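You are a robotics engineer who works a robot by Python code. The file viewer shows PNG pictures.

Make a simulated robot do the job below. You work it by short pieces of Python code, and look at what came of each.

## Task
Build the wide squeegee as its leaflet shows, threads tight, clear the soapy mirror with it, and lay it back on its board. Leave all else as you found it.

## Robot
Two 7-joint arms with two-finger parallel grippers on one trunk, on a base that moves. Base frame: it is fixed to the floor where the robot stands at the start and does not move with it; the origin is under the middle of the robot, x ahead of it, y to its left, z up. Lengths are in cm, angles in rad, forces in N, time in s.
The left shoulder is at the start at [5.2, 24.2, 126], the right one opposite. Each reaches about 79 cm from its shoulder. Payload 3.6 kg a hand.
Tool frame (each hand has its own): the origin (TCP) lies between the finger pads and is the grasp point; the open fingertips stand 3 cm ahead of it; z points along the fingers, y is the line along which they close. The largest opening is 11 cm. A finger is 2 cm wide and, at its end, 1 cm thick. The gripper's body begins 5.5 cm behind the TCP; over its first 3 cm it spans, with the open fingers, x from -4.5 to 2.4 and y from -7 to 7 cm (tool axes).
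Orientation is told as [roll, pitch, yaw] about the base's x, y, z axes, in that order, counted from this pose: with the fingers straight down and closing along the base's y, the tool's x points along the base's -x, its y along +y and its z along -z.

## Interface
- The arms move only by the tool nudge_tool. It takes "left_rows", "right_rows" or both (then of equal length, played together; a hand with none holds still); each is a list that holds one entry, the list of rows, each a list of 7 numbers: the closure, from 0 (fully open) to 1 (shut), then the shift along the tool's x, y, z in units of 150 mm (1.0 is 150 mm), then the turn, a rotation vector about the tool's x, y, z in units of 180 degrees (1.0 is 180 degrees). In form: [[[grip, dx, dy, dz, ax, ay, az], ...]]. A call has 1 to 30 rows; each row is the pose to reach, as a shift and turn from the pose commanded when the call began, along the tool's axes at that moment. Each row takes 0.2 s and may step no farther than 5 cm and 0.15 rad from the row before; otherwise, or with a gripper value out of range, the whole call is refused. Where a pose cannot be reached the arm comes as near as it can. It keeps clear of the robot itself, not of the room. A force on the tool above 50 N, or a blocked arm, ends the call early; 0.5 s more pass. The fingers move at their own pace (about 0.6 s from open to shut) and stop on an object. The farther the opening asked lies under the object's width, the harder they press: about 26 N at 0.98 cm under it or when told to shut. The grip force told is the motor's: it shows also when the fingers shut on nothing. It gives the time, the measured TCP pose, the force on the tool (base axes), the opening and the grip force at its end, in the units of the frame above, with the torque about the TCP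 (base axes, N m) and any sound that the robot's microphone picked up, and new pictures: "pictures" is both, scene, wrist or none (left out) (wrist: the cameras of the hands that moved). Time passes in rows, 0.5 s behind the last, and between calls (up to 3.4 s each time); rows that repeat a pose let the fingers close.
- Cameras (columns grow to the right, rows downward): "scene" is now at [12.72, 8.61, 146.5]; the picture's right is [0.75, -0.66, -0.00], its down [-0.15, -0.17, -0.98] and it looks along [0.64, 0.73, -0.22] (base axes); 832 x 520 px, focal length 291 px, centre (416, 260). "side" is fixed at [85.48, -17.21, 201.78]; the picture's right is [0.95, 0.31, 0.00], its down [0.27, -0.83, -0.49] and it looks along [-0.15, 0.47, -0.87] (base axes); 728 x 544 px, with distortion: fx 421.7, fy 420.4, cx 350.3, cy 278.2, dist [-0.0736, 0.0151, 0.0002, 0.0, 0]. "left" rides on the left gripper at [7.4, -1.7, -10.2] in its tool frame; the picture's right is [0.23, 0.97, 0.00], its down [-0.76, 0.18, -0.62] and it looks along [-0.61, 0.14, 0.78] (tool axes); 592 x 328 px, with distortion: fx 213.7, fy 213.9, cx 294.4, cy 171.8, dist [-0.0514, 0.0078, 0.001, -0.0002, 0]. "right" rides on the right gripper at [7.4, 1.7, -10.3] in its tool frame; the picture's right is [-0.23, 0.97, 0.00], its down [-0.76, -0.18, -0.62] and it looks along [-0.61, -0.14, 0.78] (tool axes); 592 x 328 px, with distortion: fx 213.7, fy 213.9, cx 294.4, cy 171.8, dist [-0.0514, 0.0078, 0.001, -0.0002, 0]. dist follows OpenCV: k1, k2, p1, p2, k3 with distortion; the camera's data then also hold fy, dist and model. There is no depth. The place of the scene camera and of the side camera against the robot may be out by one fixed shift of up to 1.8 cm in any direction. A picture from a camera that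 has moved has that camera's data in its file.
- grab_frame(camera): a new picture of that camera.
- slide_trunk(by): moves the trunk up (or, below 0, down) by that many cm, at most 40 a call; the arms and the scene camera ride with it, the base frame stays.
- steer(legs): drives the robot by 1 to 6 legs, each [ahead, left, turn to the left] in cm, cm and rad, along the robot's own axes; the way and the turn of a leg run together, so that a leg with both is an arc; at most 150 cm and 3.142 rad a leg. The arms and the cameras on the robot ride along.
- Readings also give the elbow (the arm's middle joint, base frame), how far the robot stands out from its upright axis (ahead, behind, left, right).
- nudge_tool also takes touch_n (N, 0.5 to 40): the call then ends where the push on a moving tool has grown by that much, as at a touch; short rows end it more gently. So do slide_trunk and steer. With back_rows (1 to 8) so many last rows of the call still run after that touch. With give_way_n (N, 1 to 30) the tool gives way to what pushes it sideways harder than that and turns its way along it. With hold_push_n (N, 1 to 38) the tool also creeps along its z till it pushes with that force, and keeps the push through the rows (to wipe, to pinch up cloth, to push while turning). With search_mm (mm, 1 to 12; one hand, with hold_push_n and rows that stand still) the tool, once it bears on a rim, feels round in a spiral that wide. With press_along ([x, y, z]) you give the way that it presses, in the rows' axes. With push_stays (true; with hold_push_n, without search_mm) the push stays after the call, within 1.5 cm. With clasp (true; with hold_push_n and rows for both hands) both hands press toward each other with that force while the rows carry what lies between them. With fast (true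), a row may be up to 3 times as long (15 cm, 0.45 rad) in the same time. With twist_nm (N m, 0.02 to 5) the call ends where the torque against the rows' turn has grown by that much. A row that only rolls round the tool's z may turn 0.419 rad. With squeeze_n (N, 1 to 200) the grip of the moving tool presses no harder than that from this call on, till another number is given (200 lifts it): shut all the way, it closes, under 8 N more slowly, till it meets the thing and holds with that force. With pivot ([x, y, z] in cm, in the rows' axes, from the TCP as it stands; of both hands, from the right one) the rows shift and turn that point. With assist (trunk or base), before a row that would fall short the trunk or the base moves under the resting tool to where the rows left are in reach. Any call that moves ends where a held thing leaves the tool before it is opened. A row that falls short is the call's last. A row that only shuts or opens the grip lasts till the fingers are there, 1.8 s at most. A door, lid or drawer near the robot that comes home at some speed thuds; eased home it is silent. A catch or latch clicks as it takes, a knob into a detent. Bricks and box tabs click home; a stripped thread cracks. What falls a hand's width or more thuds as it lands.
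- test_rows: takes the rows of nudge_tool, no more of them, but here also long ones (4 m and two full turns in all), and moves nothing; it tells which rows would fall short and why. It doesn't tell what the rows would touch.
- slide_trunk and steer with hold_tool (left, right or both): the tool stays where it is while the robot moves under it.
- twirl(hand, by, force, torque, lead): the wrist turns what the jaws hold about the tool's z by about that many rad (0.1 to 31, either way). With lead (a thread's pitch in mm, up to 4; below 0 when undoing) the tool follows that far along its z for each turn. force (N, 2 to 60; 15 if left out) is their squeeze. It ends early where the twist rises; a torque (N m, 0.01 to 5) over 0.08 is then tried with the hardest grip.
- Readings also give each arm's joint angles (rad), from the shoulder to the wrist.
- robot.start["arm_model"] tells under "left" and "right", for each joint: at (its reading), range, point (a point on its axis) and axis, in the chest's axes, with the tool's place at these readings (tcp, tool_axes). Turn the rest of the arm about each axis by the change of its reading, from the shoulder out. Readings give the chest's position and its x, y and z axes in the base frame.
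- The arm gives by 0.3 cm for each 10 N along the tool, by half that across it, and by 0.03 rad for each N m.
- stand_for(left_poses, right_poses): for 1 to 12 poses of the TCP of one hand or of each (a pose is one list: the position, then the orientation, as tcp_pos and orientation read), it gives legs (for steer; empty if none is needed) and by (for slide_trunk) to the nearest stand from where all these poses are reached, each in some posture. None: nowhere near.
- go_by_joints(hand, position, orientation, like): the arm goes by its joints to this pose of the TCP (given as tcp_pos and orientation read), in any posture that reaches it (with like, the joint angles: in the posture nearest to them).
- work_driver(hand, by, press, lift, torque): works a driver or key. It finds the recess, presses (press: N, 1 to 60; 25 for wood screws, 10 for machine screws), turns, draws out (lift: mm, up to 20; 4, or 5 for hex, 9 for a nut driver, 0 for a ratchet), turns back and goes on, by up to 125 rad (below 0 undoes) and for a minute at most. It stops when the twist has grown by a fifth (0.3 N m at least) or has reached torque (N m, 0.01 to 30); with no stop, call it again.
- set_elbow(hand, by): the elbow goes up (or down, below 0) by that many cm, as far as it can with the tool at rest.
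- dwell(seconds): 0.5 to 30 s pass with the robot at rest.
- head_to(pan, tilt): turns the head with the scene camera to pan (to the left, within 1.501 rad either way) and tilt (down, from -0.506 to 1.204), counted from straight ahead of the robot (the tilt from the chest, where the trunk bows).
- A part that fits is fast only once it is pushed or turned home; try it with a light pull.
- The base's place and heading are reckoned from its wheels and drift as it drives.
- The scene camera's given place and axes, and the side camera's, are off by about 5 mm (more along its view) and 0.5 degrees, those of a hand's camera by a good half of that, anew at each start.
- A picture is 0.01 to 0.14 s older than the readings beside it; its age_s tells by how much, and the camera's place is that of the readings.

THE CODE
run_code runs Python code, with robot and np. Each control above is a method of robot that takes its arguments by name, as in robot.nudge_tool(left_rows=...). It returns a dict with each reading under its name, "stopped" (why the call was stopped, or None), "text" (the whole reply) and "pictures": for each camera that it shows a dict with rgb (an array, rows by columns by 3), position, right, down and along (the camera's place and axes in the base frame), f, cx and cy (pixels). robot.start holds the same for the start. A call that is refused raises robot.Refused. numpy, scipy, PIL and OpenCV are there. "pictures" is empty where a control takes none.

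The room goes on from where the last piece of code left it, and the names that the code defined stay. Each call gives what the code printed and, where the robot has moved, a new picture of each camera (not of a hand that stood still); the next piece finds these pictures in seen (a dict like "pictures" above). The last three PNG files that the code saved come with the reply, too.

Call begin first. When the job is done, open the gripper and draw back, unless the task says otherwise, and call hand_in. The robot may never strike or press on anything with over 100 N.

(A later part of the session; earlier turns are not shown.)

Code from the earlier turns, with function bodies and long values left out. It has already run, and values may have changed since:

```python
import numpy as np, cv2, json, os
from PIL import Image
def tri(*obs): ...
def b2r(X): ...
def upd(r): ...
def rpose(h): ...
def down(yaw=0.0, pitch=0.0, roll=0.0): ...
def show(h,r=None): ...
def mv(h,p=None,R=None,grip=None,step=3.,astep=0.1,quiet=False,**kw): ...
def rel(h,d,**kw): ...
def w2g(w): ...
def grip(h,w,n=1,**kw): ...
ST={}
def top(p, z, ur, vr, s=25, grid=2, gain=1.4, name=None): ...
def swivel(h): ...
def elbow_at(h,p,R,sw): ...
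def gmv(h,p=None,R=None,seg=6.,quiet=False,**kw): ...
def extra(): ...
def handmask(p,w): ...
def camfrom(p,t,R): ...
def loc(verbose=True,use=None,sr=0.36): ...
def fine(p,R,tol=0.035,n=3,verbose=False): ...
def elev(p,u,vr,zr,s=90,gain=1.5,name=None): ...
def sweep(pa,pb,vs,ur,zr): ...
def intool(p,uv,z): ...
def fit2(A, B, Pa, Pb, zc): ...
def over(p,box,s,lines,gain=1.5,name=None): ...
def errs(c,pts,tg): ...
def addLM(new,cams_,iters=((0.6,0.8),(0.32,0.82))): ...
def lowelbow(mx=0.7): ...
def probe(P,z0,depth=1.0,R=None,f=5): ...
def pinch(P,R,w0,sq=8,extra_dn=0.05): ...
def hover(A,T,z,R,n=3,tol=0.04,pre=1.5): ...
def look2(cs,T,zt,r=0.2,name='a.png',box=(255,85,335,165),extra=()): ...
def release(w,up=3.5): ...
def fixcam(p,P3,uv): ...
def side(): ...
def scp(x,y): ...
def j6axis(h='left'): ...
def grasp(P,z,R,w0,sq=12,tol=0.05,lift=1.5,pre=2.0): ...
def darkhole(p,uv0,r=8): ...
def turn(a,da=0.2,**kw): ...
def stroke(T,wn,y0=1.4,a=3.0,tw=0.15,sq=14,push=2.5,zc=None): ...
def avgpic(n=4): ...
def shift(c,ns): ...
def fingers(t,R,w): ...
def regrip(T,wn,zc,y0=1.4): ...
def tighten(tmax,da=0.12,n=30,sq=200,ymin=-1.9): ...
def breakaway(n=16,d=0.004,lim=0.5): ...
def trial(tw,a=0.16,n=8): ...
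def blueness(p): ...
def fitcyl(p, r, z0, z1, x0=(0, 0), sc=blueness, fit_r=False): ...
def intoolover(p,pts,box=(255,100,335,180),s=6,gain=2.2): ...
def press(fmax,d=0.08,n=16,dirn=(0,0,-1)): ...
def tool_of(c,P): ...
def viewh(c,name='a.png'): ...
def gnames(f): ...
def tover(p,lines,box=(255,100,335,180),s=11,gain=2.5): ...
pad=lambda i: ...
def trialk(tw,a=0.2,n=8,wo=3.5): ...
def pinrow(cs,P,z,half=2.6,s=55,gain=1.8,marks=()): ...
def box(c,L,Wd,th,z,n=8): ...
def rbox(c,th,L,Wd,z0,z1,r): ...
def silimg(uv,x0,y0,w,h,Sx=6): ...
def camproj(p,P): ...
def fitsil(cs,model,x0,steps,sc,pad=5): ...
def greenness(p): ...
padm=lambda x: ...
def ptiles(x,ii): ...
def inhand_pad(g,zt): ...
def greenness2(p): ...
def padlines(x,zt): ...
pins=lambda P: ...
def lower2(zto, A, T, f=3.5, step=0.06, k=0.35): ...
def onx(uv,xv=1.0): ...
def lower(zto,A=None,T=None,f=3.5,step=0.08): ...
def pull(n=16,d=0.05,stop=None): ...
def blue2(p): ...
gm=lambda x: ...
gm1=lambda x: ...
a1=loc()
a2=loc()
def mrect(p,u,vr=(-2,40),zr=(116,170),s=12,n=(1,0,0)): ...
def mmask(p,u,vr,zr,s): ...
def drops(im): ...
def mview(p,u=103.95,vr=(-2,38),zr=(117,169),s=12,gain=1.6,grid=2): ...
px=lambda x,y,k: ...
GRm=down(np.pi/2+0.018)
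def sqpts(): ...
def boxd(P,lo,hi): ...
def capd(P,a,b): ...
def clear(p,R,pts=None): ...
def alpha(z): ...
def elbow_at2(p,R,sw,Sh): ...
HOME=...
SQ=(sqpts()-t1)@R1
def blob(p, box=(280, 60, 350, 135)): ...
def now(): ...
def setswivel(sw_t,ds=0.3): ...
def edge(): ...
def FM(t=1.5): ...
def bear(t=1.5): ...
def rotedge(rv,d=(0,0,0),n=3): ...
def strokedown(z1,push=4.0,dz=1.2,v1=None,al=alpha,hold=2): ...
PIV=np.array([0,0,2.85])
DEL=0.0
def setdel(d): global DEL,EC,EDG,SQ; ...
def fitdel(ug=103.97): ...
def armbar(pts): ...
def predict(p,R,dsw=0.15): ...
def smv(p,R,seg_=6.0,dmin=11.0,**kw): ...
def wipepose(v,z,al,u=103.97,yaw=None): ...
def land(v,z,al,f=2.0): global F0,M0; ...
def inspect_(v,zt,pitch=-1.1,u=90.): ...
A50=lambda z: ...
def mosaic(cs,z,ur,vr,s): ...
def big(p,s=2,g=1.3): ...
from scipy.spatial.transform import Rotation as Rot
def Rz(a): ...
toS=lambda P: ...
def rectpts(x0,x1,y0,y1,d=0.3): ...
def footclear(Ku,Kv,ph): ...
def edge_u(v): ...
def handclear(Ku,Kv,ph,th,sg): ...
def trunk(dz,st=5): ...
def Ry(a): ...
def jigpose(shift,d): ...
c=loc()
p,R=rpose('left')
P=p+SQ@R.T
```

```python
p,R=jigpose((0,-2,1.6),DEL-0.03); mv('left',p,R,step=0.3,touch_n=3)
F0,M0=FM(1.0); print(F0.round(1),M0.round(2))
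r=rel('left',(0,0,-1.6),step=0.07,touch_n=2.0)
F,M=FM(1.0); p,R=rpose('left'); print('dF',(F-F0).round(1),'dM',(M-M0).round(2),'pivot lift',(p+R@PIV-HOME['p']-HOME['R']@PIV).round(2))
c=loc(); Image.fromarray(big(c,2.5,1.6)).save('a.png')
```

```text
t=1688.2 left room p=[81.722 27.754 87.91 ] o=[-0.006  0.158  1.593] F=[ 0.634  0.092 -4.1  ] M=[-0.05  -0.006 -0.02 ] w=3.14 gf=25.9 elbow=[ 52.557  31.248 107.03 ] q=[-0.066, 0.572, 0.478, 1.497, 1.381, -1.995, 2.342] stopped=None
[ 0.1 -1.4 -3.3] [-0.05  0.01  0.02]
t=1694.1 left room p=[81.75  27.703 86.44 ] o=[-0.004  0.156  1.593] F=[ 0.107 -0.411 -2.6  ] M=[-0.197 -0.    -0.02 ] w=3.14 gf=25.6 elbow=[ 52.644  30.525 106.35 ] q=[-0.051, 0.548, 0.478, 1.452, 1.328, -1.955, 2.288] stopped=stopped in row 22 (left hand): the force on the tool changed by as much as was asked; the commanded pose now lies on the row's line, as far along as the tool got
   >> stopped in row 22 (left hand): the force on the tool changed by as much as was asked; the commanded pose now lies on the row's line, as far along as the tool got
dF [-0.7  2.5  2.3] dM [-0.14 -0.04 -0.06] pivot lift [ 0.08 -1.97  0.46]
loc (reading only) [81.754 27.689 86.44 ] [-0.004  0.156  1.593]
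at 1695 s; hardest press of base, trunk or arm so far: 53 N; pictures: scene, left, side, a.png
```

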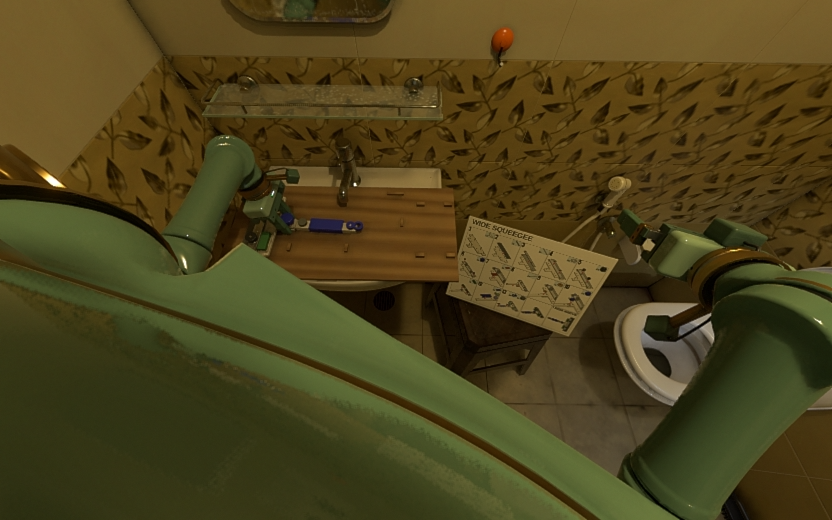

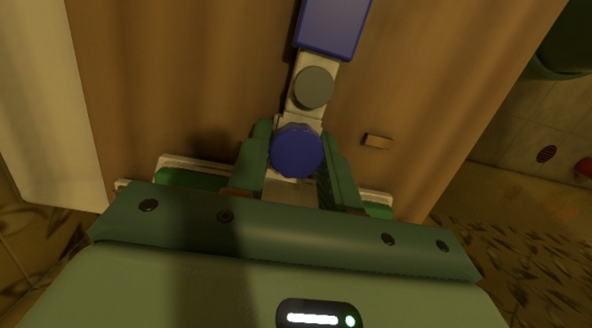

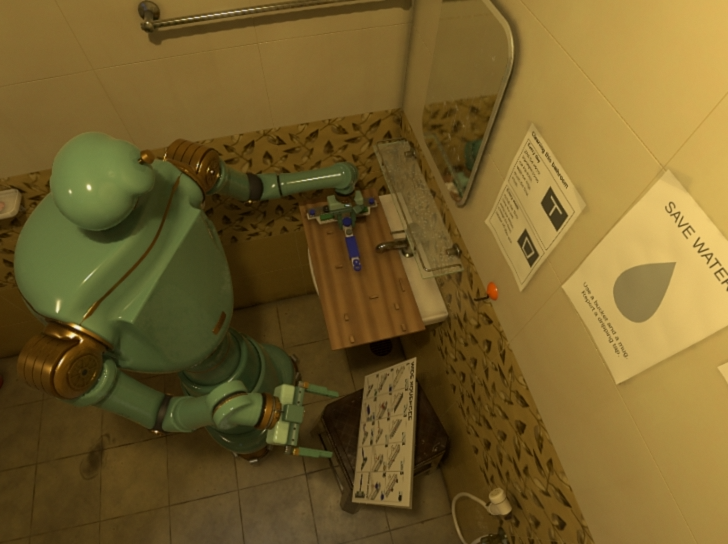

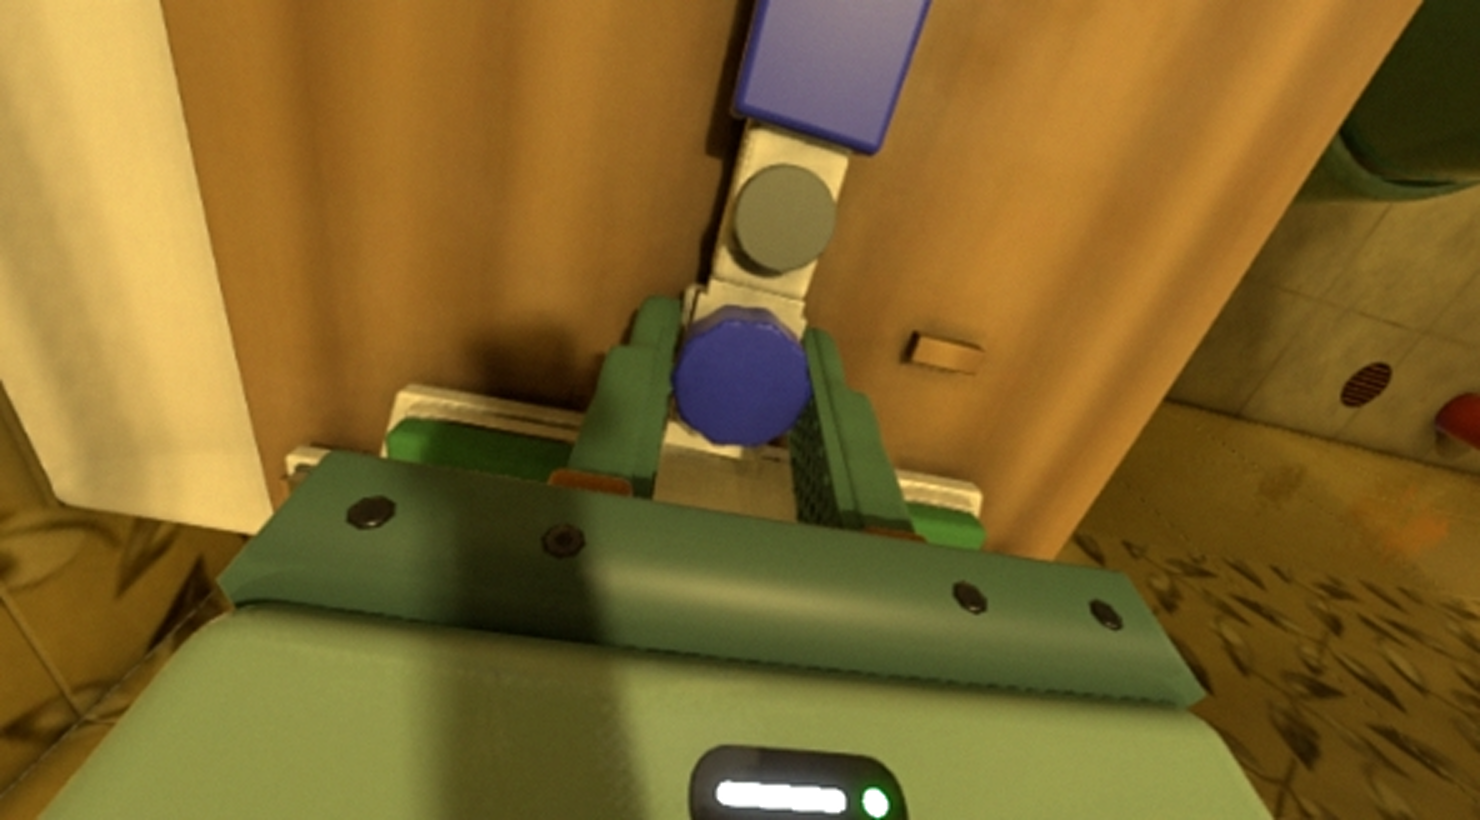

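```python
p,R=jigpose((0,-2,0.55),DEL-0.005); mv('left',p,R,step=0.2)
F,M=FM(1.0); print('dF',(F-F0).round(1),'dM',(M-M0).round(2))
r=rel('left',(0,0,-0.6),step=0.04,touch_n=2.5)
F,M=FM(1.0); p,R=rpose('left'); print('dF',(F-F0).round(1),'dM',(M-M0).round(2),'pivot lift',(p+R@PIV-HOME['p']-HOME['R']@PIV).round(2))
```

```text
t=1696.1 left room p=[81.573 27.796 86.5  ] o=[-0.004  0.176  1.597] F=[-1.13  -0.149 -2.9  ] M=[-0.04   0.012  0.01 ] w=3.14 gf=25.7 elbow=[ 52.352  30.997 106.2  ] q=[-0.052, 0.55, 0.489, 1.445, 1.346, -1.955, 2.276] stopped=None
dF [0.2 1.6 0.1] dM [ 0.05 -0.01 -0.02]
t=1698.3 left room p=[81.611 27.901 86.67 ] o=[-0.002  0.184  1.593] F=[-0.497 -0.057 -2.8  ] M=[-0.05  -0.006  0.02 ] w=3.14 gf=25.6 elbow=[ 52.478  30.737 106.63 ] q=[-0.052, 0.552, 0.494, 1.442, 1.356, -1.957, 2.272] stopped=stopped in row 3 (left hand): the force on the tool changed by as much as was asked; the commanded pose now lies on the row's line, as far along as the tool got
   >> stopped in row 3 (left hand): the force on the tool changed by as much as was asked; the commanded pose now lies on the row's line, as far along as the tool got
dF [-0.2  0.7 -0.6] dM [-0.01 -0.01 -0.01] pivot lift [-0.05 -1.82  0.72]
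at 1699 s; hardest press of base, trunk or arm so far: 53 N; pictures: scene, side
```

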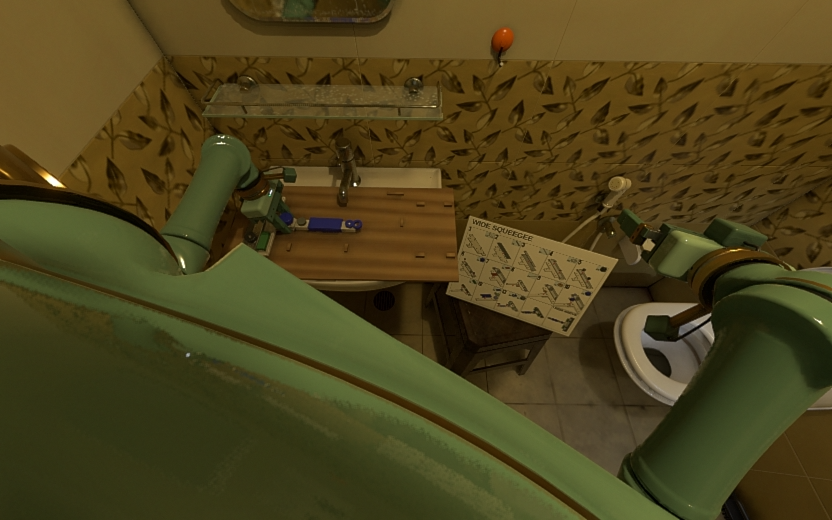

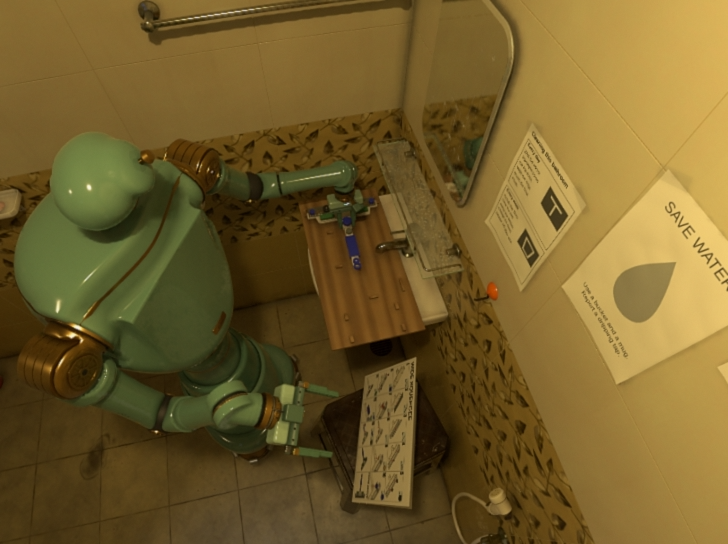

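```python
r=rel('left',(0,0,-0.6),step=0.04,touch_n=4)
F,M=FM(1.0); p,R=rpose('left'); print('F',F.round(1),'dM',(M-M0).round(2),'pivot lift',(p+R@PIV-HOME['p']-HOME['R']@PIV).round(2))
```

```text
t=1701.0 left room p=[81.633 27.899 86.65 ] o=[-0.002  0.184  1.593] F=[-0.396  0.116 -3.   ] M=[-0.041 -0.011  0.   ] w=3.14 gf=26.2 elbow=[ 52.478  30.737 106.63 ] q=[-0.052, 0.552, 0.494, 1.44, 1.356, -1.955, 2.271] stopped=stopped in row 6 (left hand): the force on the tool changed by as much as was asked; the commanded pose now lies on the row's line, as far along as the tool got
   >> stopped in row 6 (left hand): the force on the tool changed by as much as was asked; the commanded pose now lies on the row's line, as far along as the tool got
F [ 0.6 -0.5 -2.7] dM [ 0.08 -0.07 -0.03] pivot lift [-0.1  -1.85  0.67]
at 1702 s; hardest press of base, trunk or arm so far: 53 N; pictures: scene, side
```

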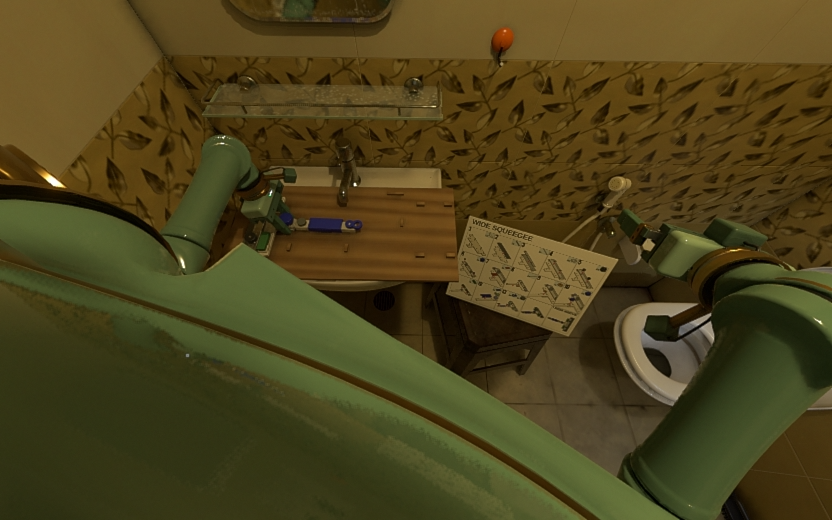

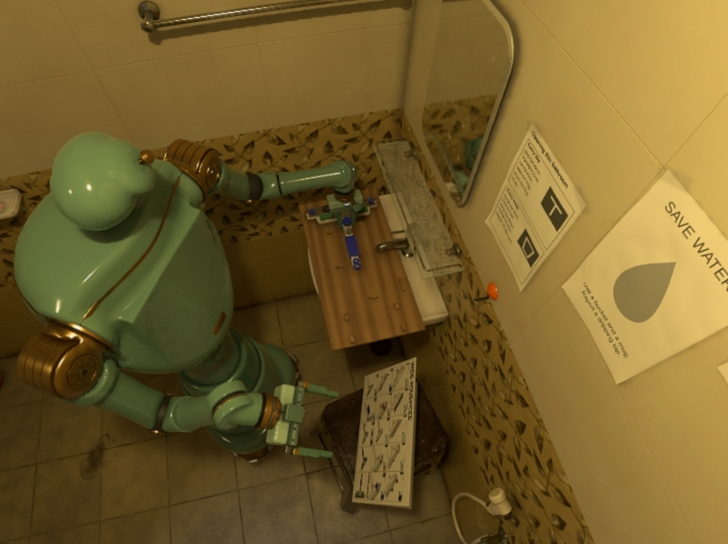

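```python
rel('left',(0,0,-0.08),step=0.04,quiet=True); F,M=FM(1.0); print(F.round(1),(M-M0).round(2))
release(4.6,up=0.6); print(extra())
c0=loc()
gmv('left',(81.7,27.4,92),GRm); c1=loc()
gmv('left',(78,24,93),down(0.0),grip=0); c2=loc()
Image.fromarray(np.vstack([big(c1,2.2,1.6),big(c2,2.2,1.6)])).save('a.png')
```

```text
[ 0.2 -0.3 -3.1] [ 0.04  0.08 -0.03]

loc (reading only) [81.707 27.787 87.12 ] [-0.011  0.183  1.592]
t=1706.3 left room p=[81.59  27.508 91.76 ] o=[ 0.004 -0.004  1.585] F=[ 0.655 -0.268 -0.8  ] M=[-0.005 -0.009  0.03 ] w=4.62 gf=0.0 elbow=[ 53.203  32.469 108.02 ] q=[-0.072, 0.634, 0.407, 1.651, 1.412, -2.196, 2.599] stopped=None
loc (reading only) [81.59  27.508 91.76 ] [ 0.004 -0.004  1.585]
t=1709.8 left room p=[78.069 24.03  93.07 ] o=[-0.003 -0.003  0.002] F=[0.476 0.417 0.6  ] M=[-0.006  0.05  -0.01 ] w=10.96 gf=0.1 elbow=[ 51.27   35.143 109.36 ] q=[-0.208, 0.689, 0.335, 1.864, 1.504, -2.173, 1.222] stopped=None
loc (reading only) [78.069 24.03  93.07 ] [-0.003 -0.003  0.002]
at 1710 s; hardest press of base, trunk or arm so far: 53 N; pictures: scene, left, side, a.png
```

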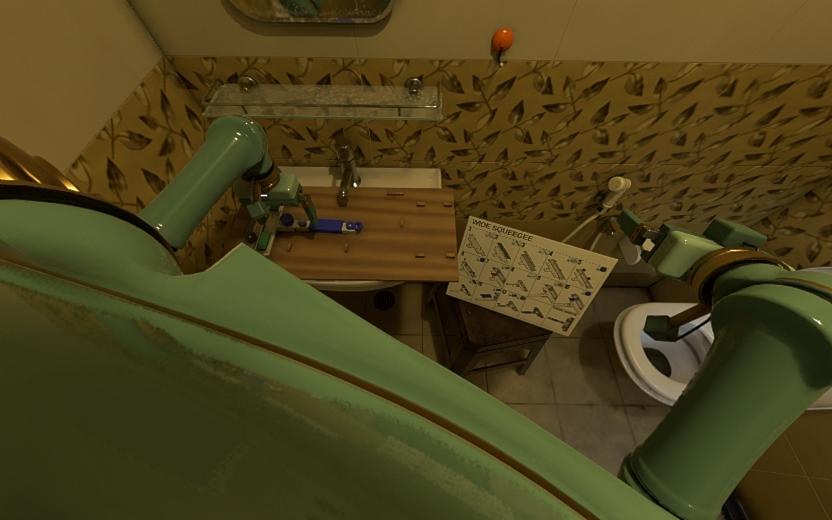

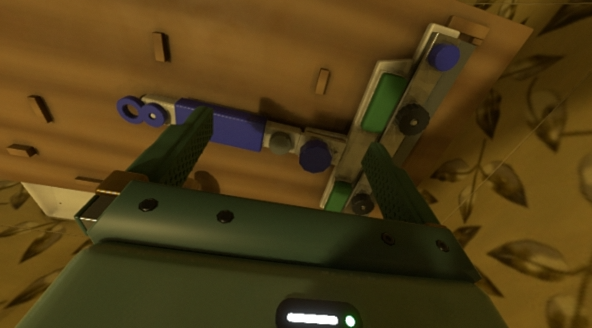

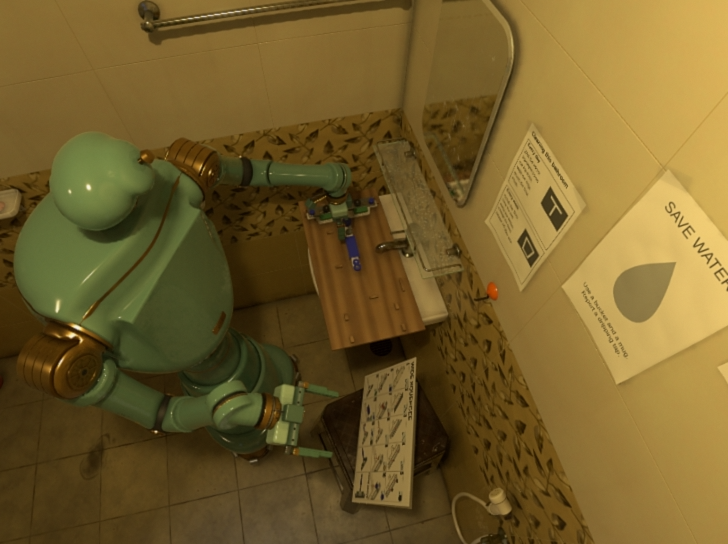

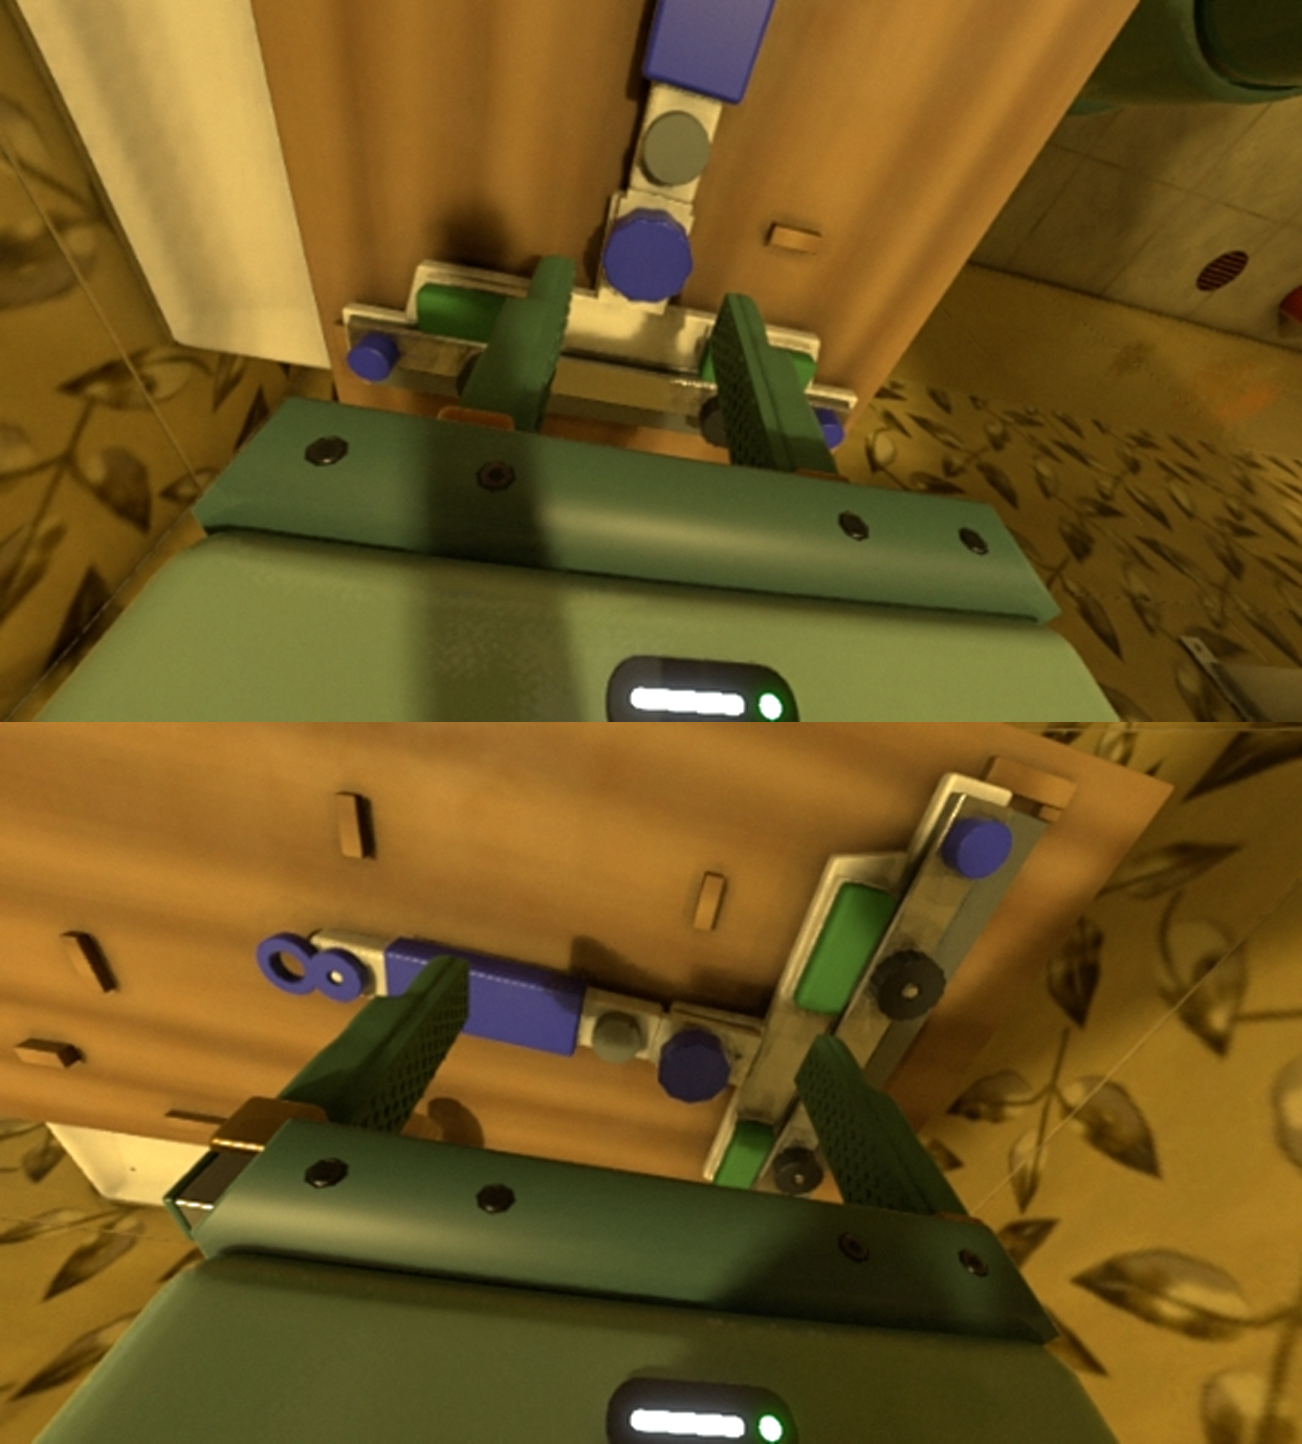

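```python
X,*rest=tri((c1,(648/2.2,255/2.2)),(c2,(693/2.2,(1068-722)/2.2))) if False else (None,)
try: print(tri((c1,(648/2.2,256/2.2)),(c2,(693/2.2,(1068-722)/2.2))))
except Exception as e: print(e)
Image.fromarray(np.hstack([top(p,83.95,(74,90),(22,36),s=45,grid=1,gain=1.7) for p in (c1,c2)])).save('a.png')
Image.fromarray(np.hstack([top(p,83.45,(74,90),(24,38),s=45,grid=1,gain=1.7) for p in (a1,a2)])).save('b.png')
```

```text
(array([81.586, 26.94 , 86.588]), [0.05, 0.05])
at 1710 s; hardest press of base, trunk or arm so far: 53 N; pictures: a.png, b.png
```

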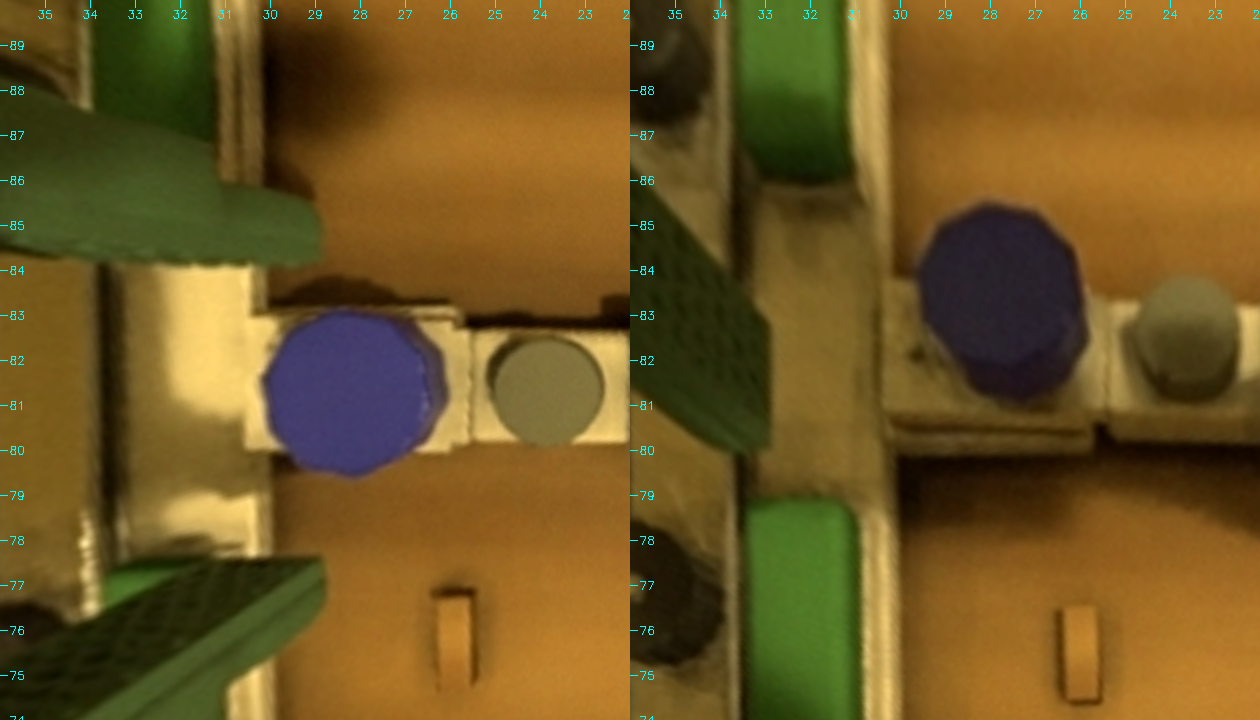

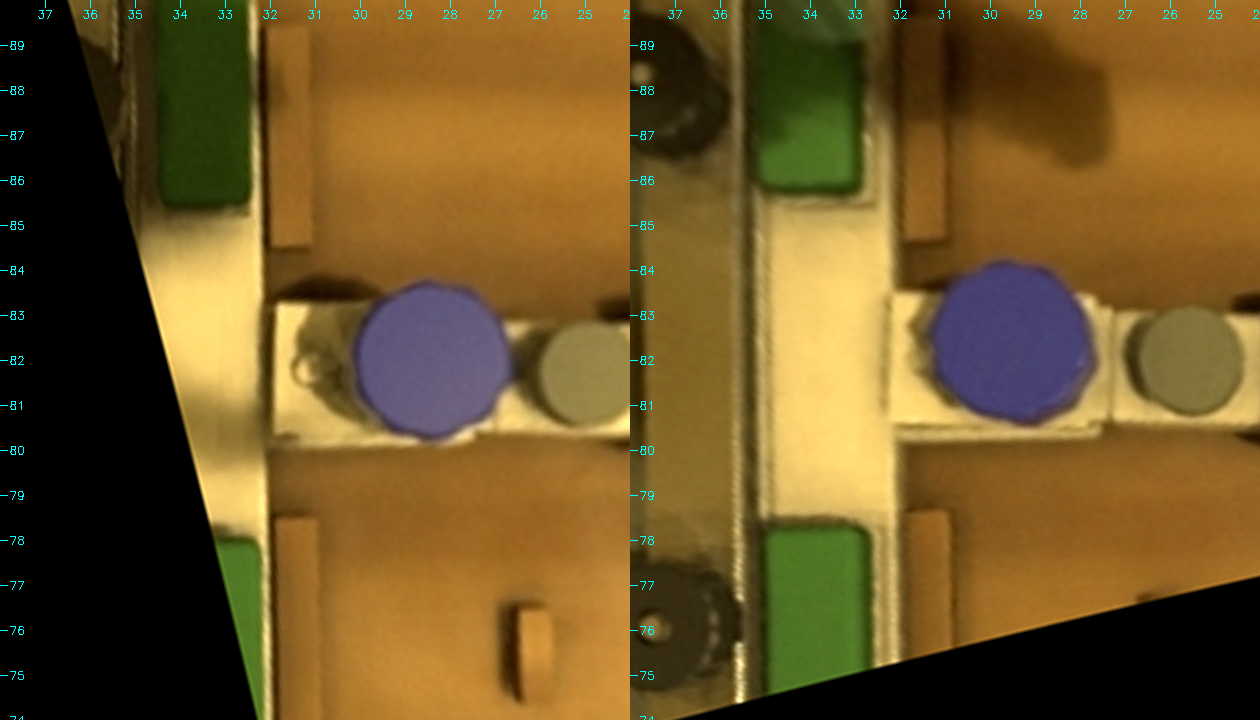

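```python
gmv('left',(81.65,28.6,91.5),GRm,grip=w2g(4.3))
c=fine((81.65,28.6,88.5),GRm,tol=0.1,n=1)
r=mv('left',(81.65,28.6,86.3),GRm,step=0.25,touch_n=5)
r=rel('left',(0,0,-0.7),step=0.04,touch_n=4)
g0=loc(); print(FM(1.0))
Image.fromarray(big(g0,2.5,1.6)).save('a.png')
```

```text
t=1713.3 left room p=[81.616 28.582 91.54 ] o=[0.005 0.    1.59 ] F=[ 0.568 -0.217  0.1  ] M=[-0.022  0.001  0.   ] w=4.34 gf=0.0 elbow=[ 53.095  32.601 107.83 ] q=[-0.077, 0.63, 0.438, 1.627, 1.4, -2.18, 2.555] stopped=None
fine [81.61  28.492 88.44 ] [-0.002 -0.001  1.588] err [0.04  0.108 0.06 ] [-0.001  0.002  0.001]
t=1716.7 left room p=[81.688 28.725 86.4  ] o=[-0.002 -0.001  1.588] F=[-0.476 -0.417 -0.5  ] M=[-0.022  0.001 -0.03 ] w=4.34 gf=0.0 elbow=[ 52.611  31.042 106.73 ] q=[-0.061, 0.578, 0.394, 1.487, 1.216, -1.958, 2.372] stopped=None
t=1721.0 left room p=[81.807 28.69  85.93 ] o=[-0.003  0.001  1.585] F=[-1.339  0.089  2.1  ] M=[ 0.003  0.045 -0.02 ] w=4.35 gf=0.1 elbow=[ 52.714  31.04  106.93 ] q=[-0.054, 0.578, 0.389, 1.466, 1.203, -1.937, 2.354] stopped=stopped in row 18 (left hand): the force on the tool changed by as much as was asked; the commanded pose now lies on the row's line, as far along as the tool got
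   >> stopped in row 18 (left hand): the force on the tool changed by as much as was asked; the commanded pose now lies on the row's line, as far along as the tool got
loc (reading only) [81.807 28.69  85.93 ] [-0.003  0.001  1.585]
(array([-0.158,  0.324,  2.1  ]), array([ 0.043,  0.033, -0.04 ]))
at 1722 s; hardest press of base, trunk or arm so far: 53 N; pictures: scene, left, side, a.png
```

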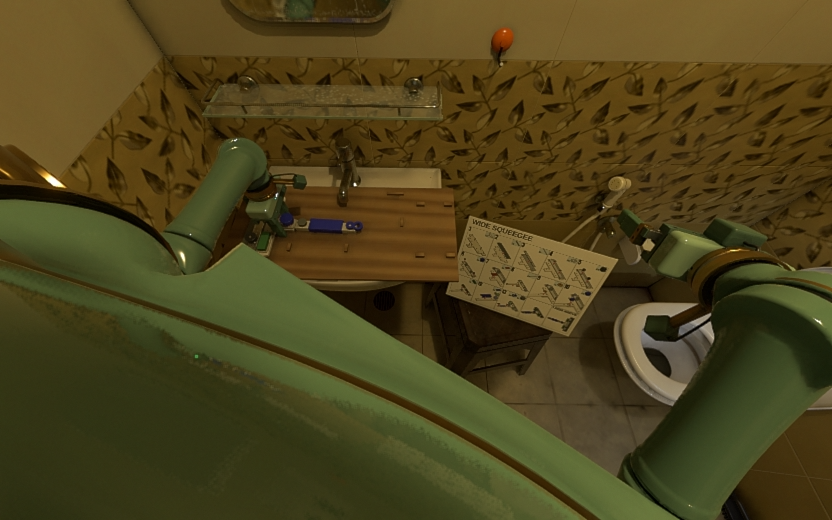

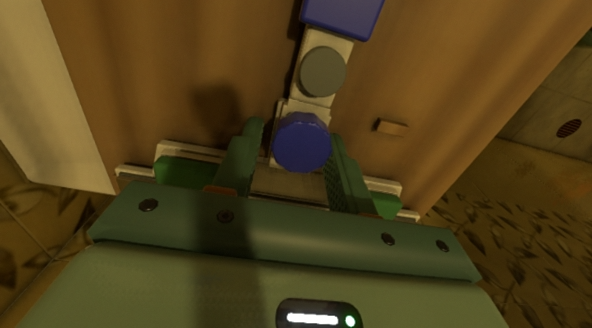

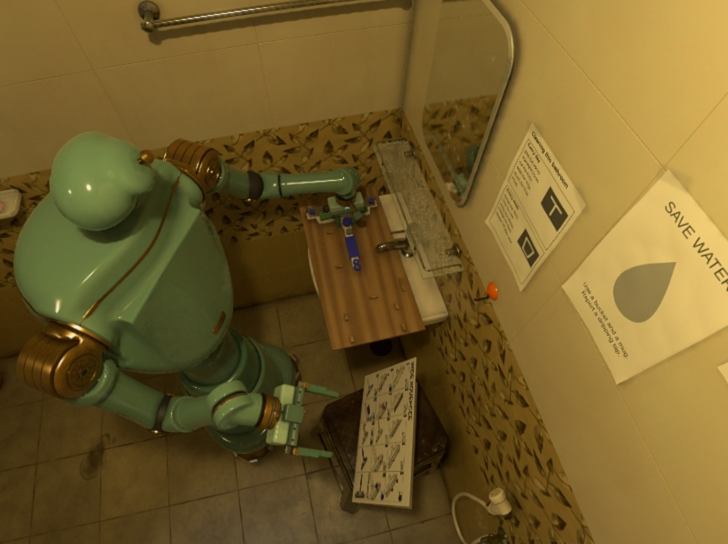

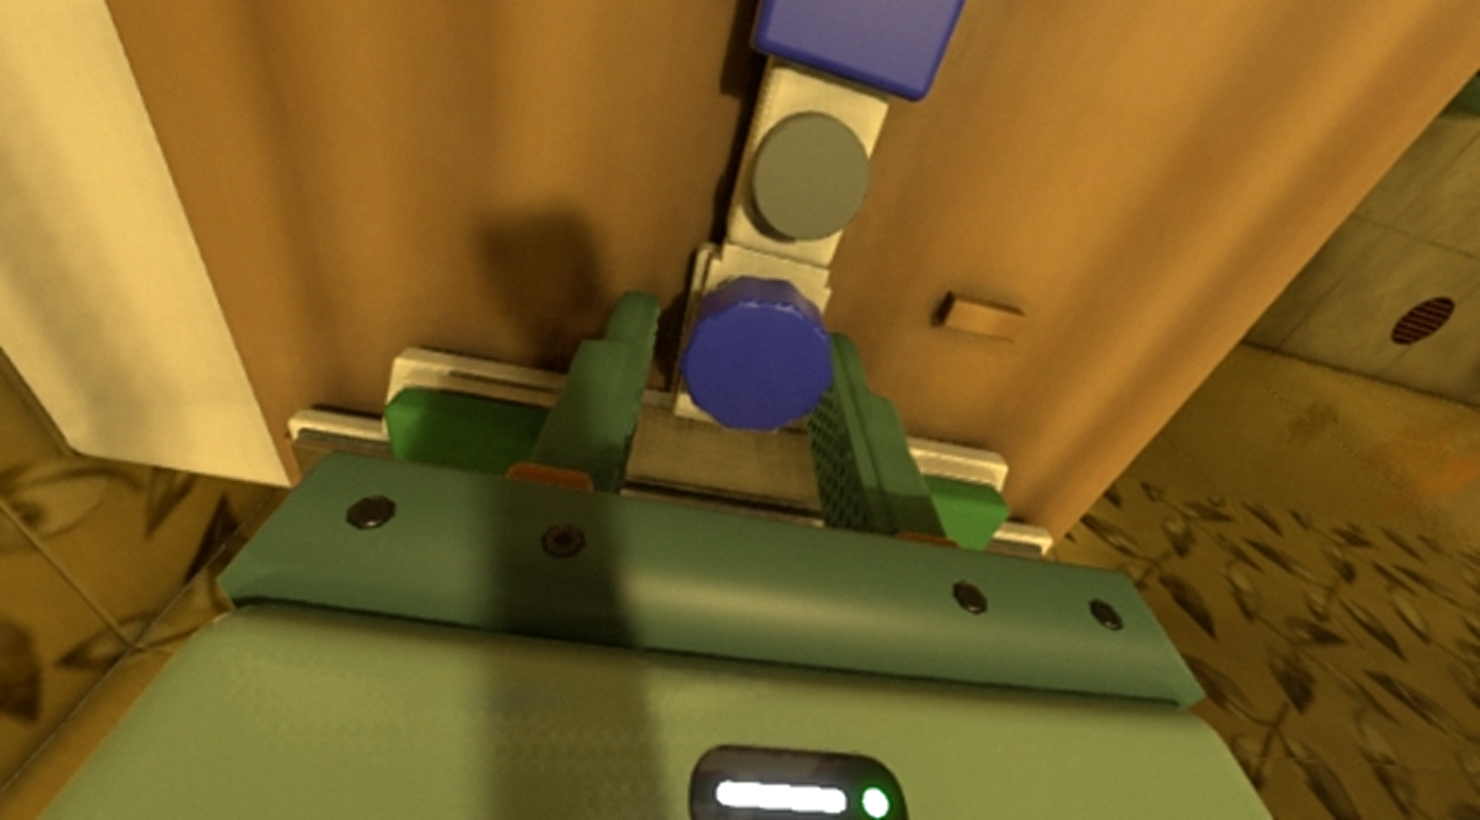

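```python
rel('left',(-0.1,0,0.1),step=0.05,quiet=True); grip('left',3.8); print(FM(1.0),rpose('left')[0])
def btn(p):
    # centre of grey button (pixels) by template on colour
    f=cv2.GaussianBlur(p['rgb'].astype(float),(0,0),0.7); g=(f[...,2]-f[...,0])/(f[...,2]+f[...,0]+4)
    m=(g>0.0).astype(np.uint8); n,l,s,cn=cv2.connectedComponentsWithStats(m[:200,250:400]); out=[]
    for k in np.argsort(-s[1:,4])[:2]+1: out.append((cn[k]+[250,0]).round(1).tolist()+[int(s[k,4])])
    return sorted(out,key=lambda a:a[1])
for i in range(6):
    c=loc(False); print(c['tcp'][0].round(2),btn(c),b2r(ST['left_force']).round(1))
    rel('left',(0,0.15,0),step=0.05,quiet=True)
c=loc(False); print(c['tcp'][0].round(2),btn(c),FM(1.0))
Image.fromarray(big(c,2.5,1.6)).save('a.png')
```

```text
t=1723.4 left room p=[81.623 28.751 85.97 ] o=[-0.002 -0.002  1.589] F=[-1.238  0.262 -1.   ] M=[ 0.009 -0.005 -0.02 ] w=3.83 gf=0.0 elbow=[ 52.612  31.262 106.71 ] q=[-0.063, 0.574, 0.393, 1.48, 1.206, -1.943, 2.361] stopped=None
(array([-0.497, -0.057,  0.4  ]), array([ 0.017, -0.01 ,  0.02 ])) [81.645 28.75  85.98 ]
[81.65 28.75 85.98] [[340.0, 15.1, 2322], [299.0, 143.6, 2574]] [-0.5 -0.1  0.4]
[81.6  28.72 85.87] [[341.6, 14.1, 2164], [300.3, 142.6, 2564]] [-0.3  0.3 -0.4]
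[81.66 28.89 85.98] [[341.3, 12.1, 1820], [299.6, 139.4, 2611]] [-0.1 -0.8  0.4]
[81.65 29.11 86.07] [[346.2, 10.4, 1544], [303.0, 137.1, 2651]] [ 0.3 -0.7  0.8]
[81.59 29.31 85.92] [[348.7, 9.3, 1330], [303.9, 135.7, 2700]] [-0.2  0.   0.1]
[81.65 29.26 85.92] [[350.5, 8.1, 1091], [303.8, 133.6, 2741]] [-0.4  0.5 -0.5]
[81.55 29.61 86.02] [[351.1, 8.1, 1085], [303.6, 133.6, 2749]] (array([-0.535, -1.309,  0.8  ]), array([-0.009,  0.005,  0.02 ]))
at 1731 s; hardest press of base, trunk or arm so far: 53 N; pictures: scene, left, side, a.png
```

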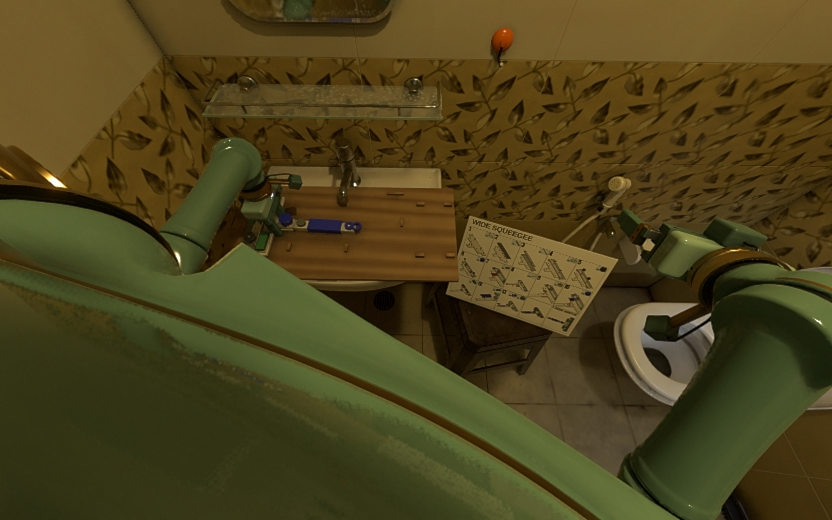

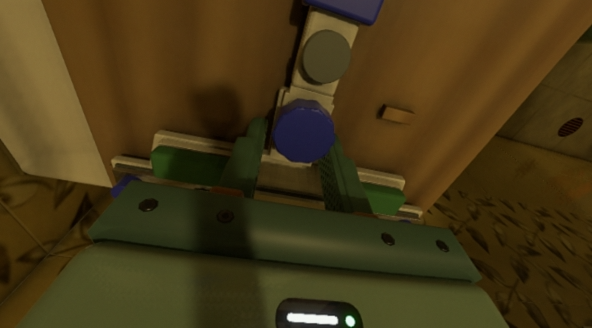

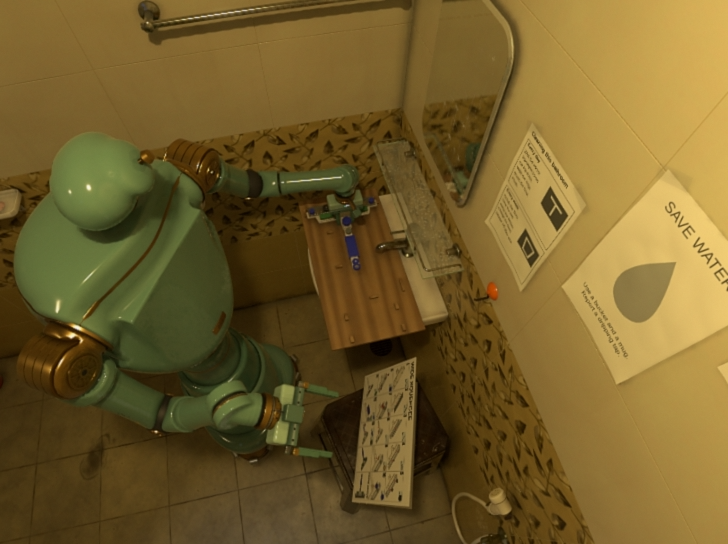

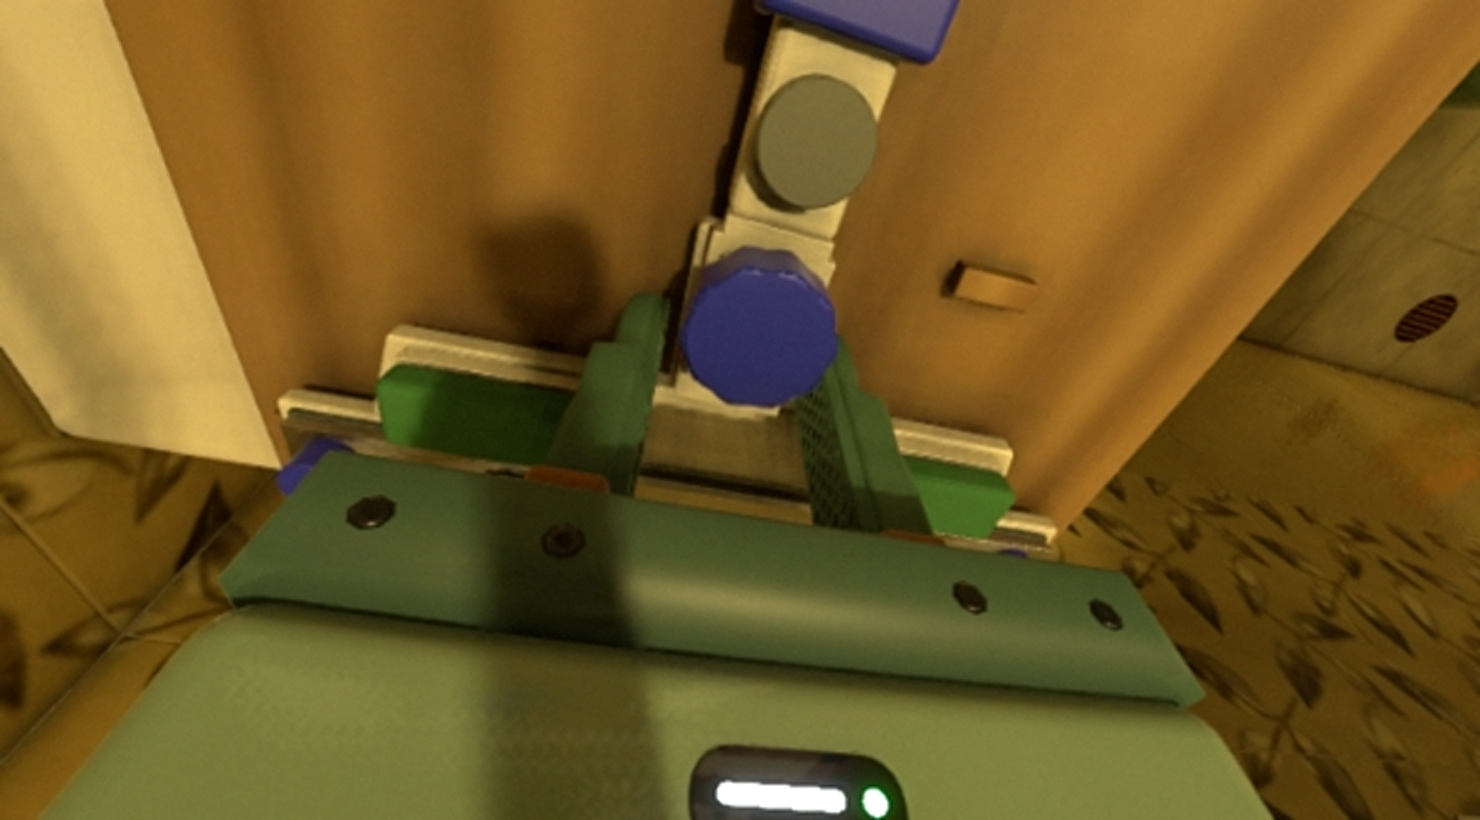

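```python
grip('left',0,squeeze_n=10); grip('left',0,squeeze_n=200); g1=loc(); print(btn(g1),FM(1.0))
HOME2=dict(p=rpose('left')[0].copy(),R=rpose('left')[1].copy(),pic=g1,q=list(ST['left_joint angles']))
rel('left',(0,0,2.0),step=0.3); g2=loc(); print(btn(g2),FM(1.5))
Image.fromarray(np.vstack([big(g1,2.2,1.6),big(g2,2.2,1.6)])).save('a.png')
```

```text
t=1731.4 left room p=[81.492 29.616 85.98 ] o=[-0.002 -0.002  1.589] F=[0.16  1.065 0.6  ] M=[-0.024 -0.021  0.02 ] w=3.18 gf=10.2 elbow=[ 52.444  31.372 107.08 ] q=[-0.07, 0.585, 0.407, 1.463, 1.211, -1.93, 2.337] stopped=None
t=1732.1 left room p=[81.528 29.618 85.98 ] o=[-0.002 -0.002  1.589] F=[-0.491 -0.64   0.1  ] M=[-0.018 -0.071 -0.01 ] w=3.16 gf=25.3 elbow=[ 52.659  31.837 107.01 ] q=[-0.068, 0.586, 0.405, 1.461, 1.21, -1.93, 2.337] stopped=None
loc (reading only) [81.528 29.618 85.98 ] [-0.002 -0.002  1.589]
[[351.0, 8.1, 1097], [303.6, 134.2, 2769]] (array([-0.244,  0.375,  0.   ]), array([ 0.021, -0.024,  0.03 ]))
t=1735.1 left room p=[81.729 29.605 88.1  ] o=[-0.001  0.     1.589] F=[-0.166 -0.482 -4.   ] M=[ 0.005  0.009 -0.05 ] w=3.16 gf=24.7 elbow=[ 52.61   32.248 107.45 ] q=[-0.08, 0.604, 0.426, 1.525, 1.276, -2.018, 2.403] stopped=None
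loc (reading only) [81.729 29.605 88.1  ] [-0.001  0.     1.589]
[[351.2, 8.1, 1091], [303.5, 134.1, 2783]] (array([ 0.619, -0.131, -4.4  ]), array([-0.014, -0.004,  0.   ]))
at 1737 s; hardest press of base, trunk or arm so far: 53 N; pictures: scene, left, side, a.png
```

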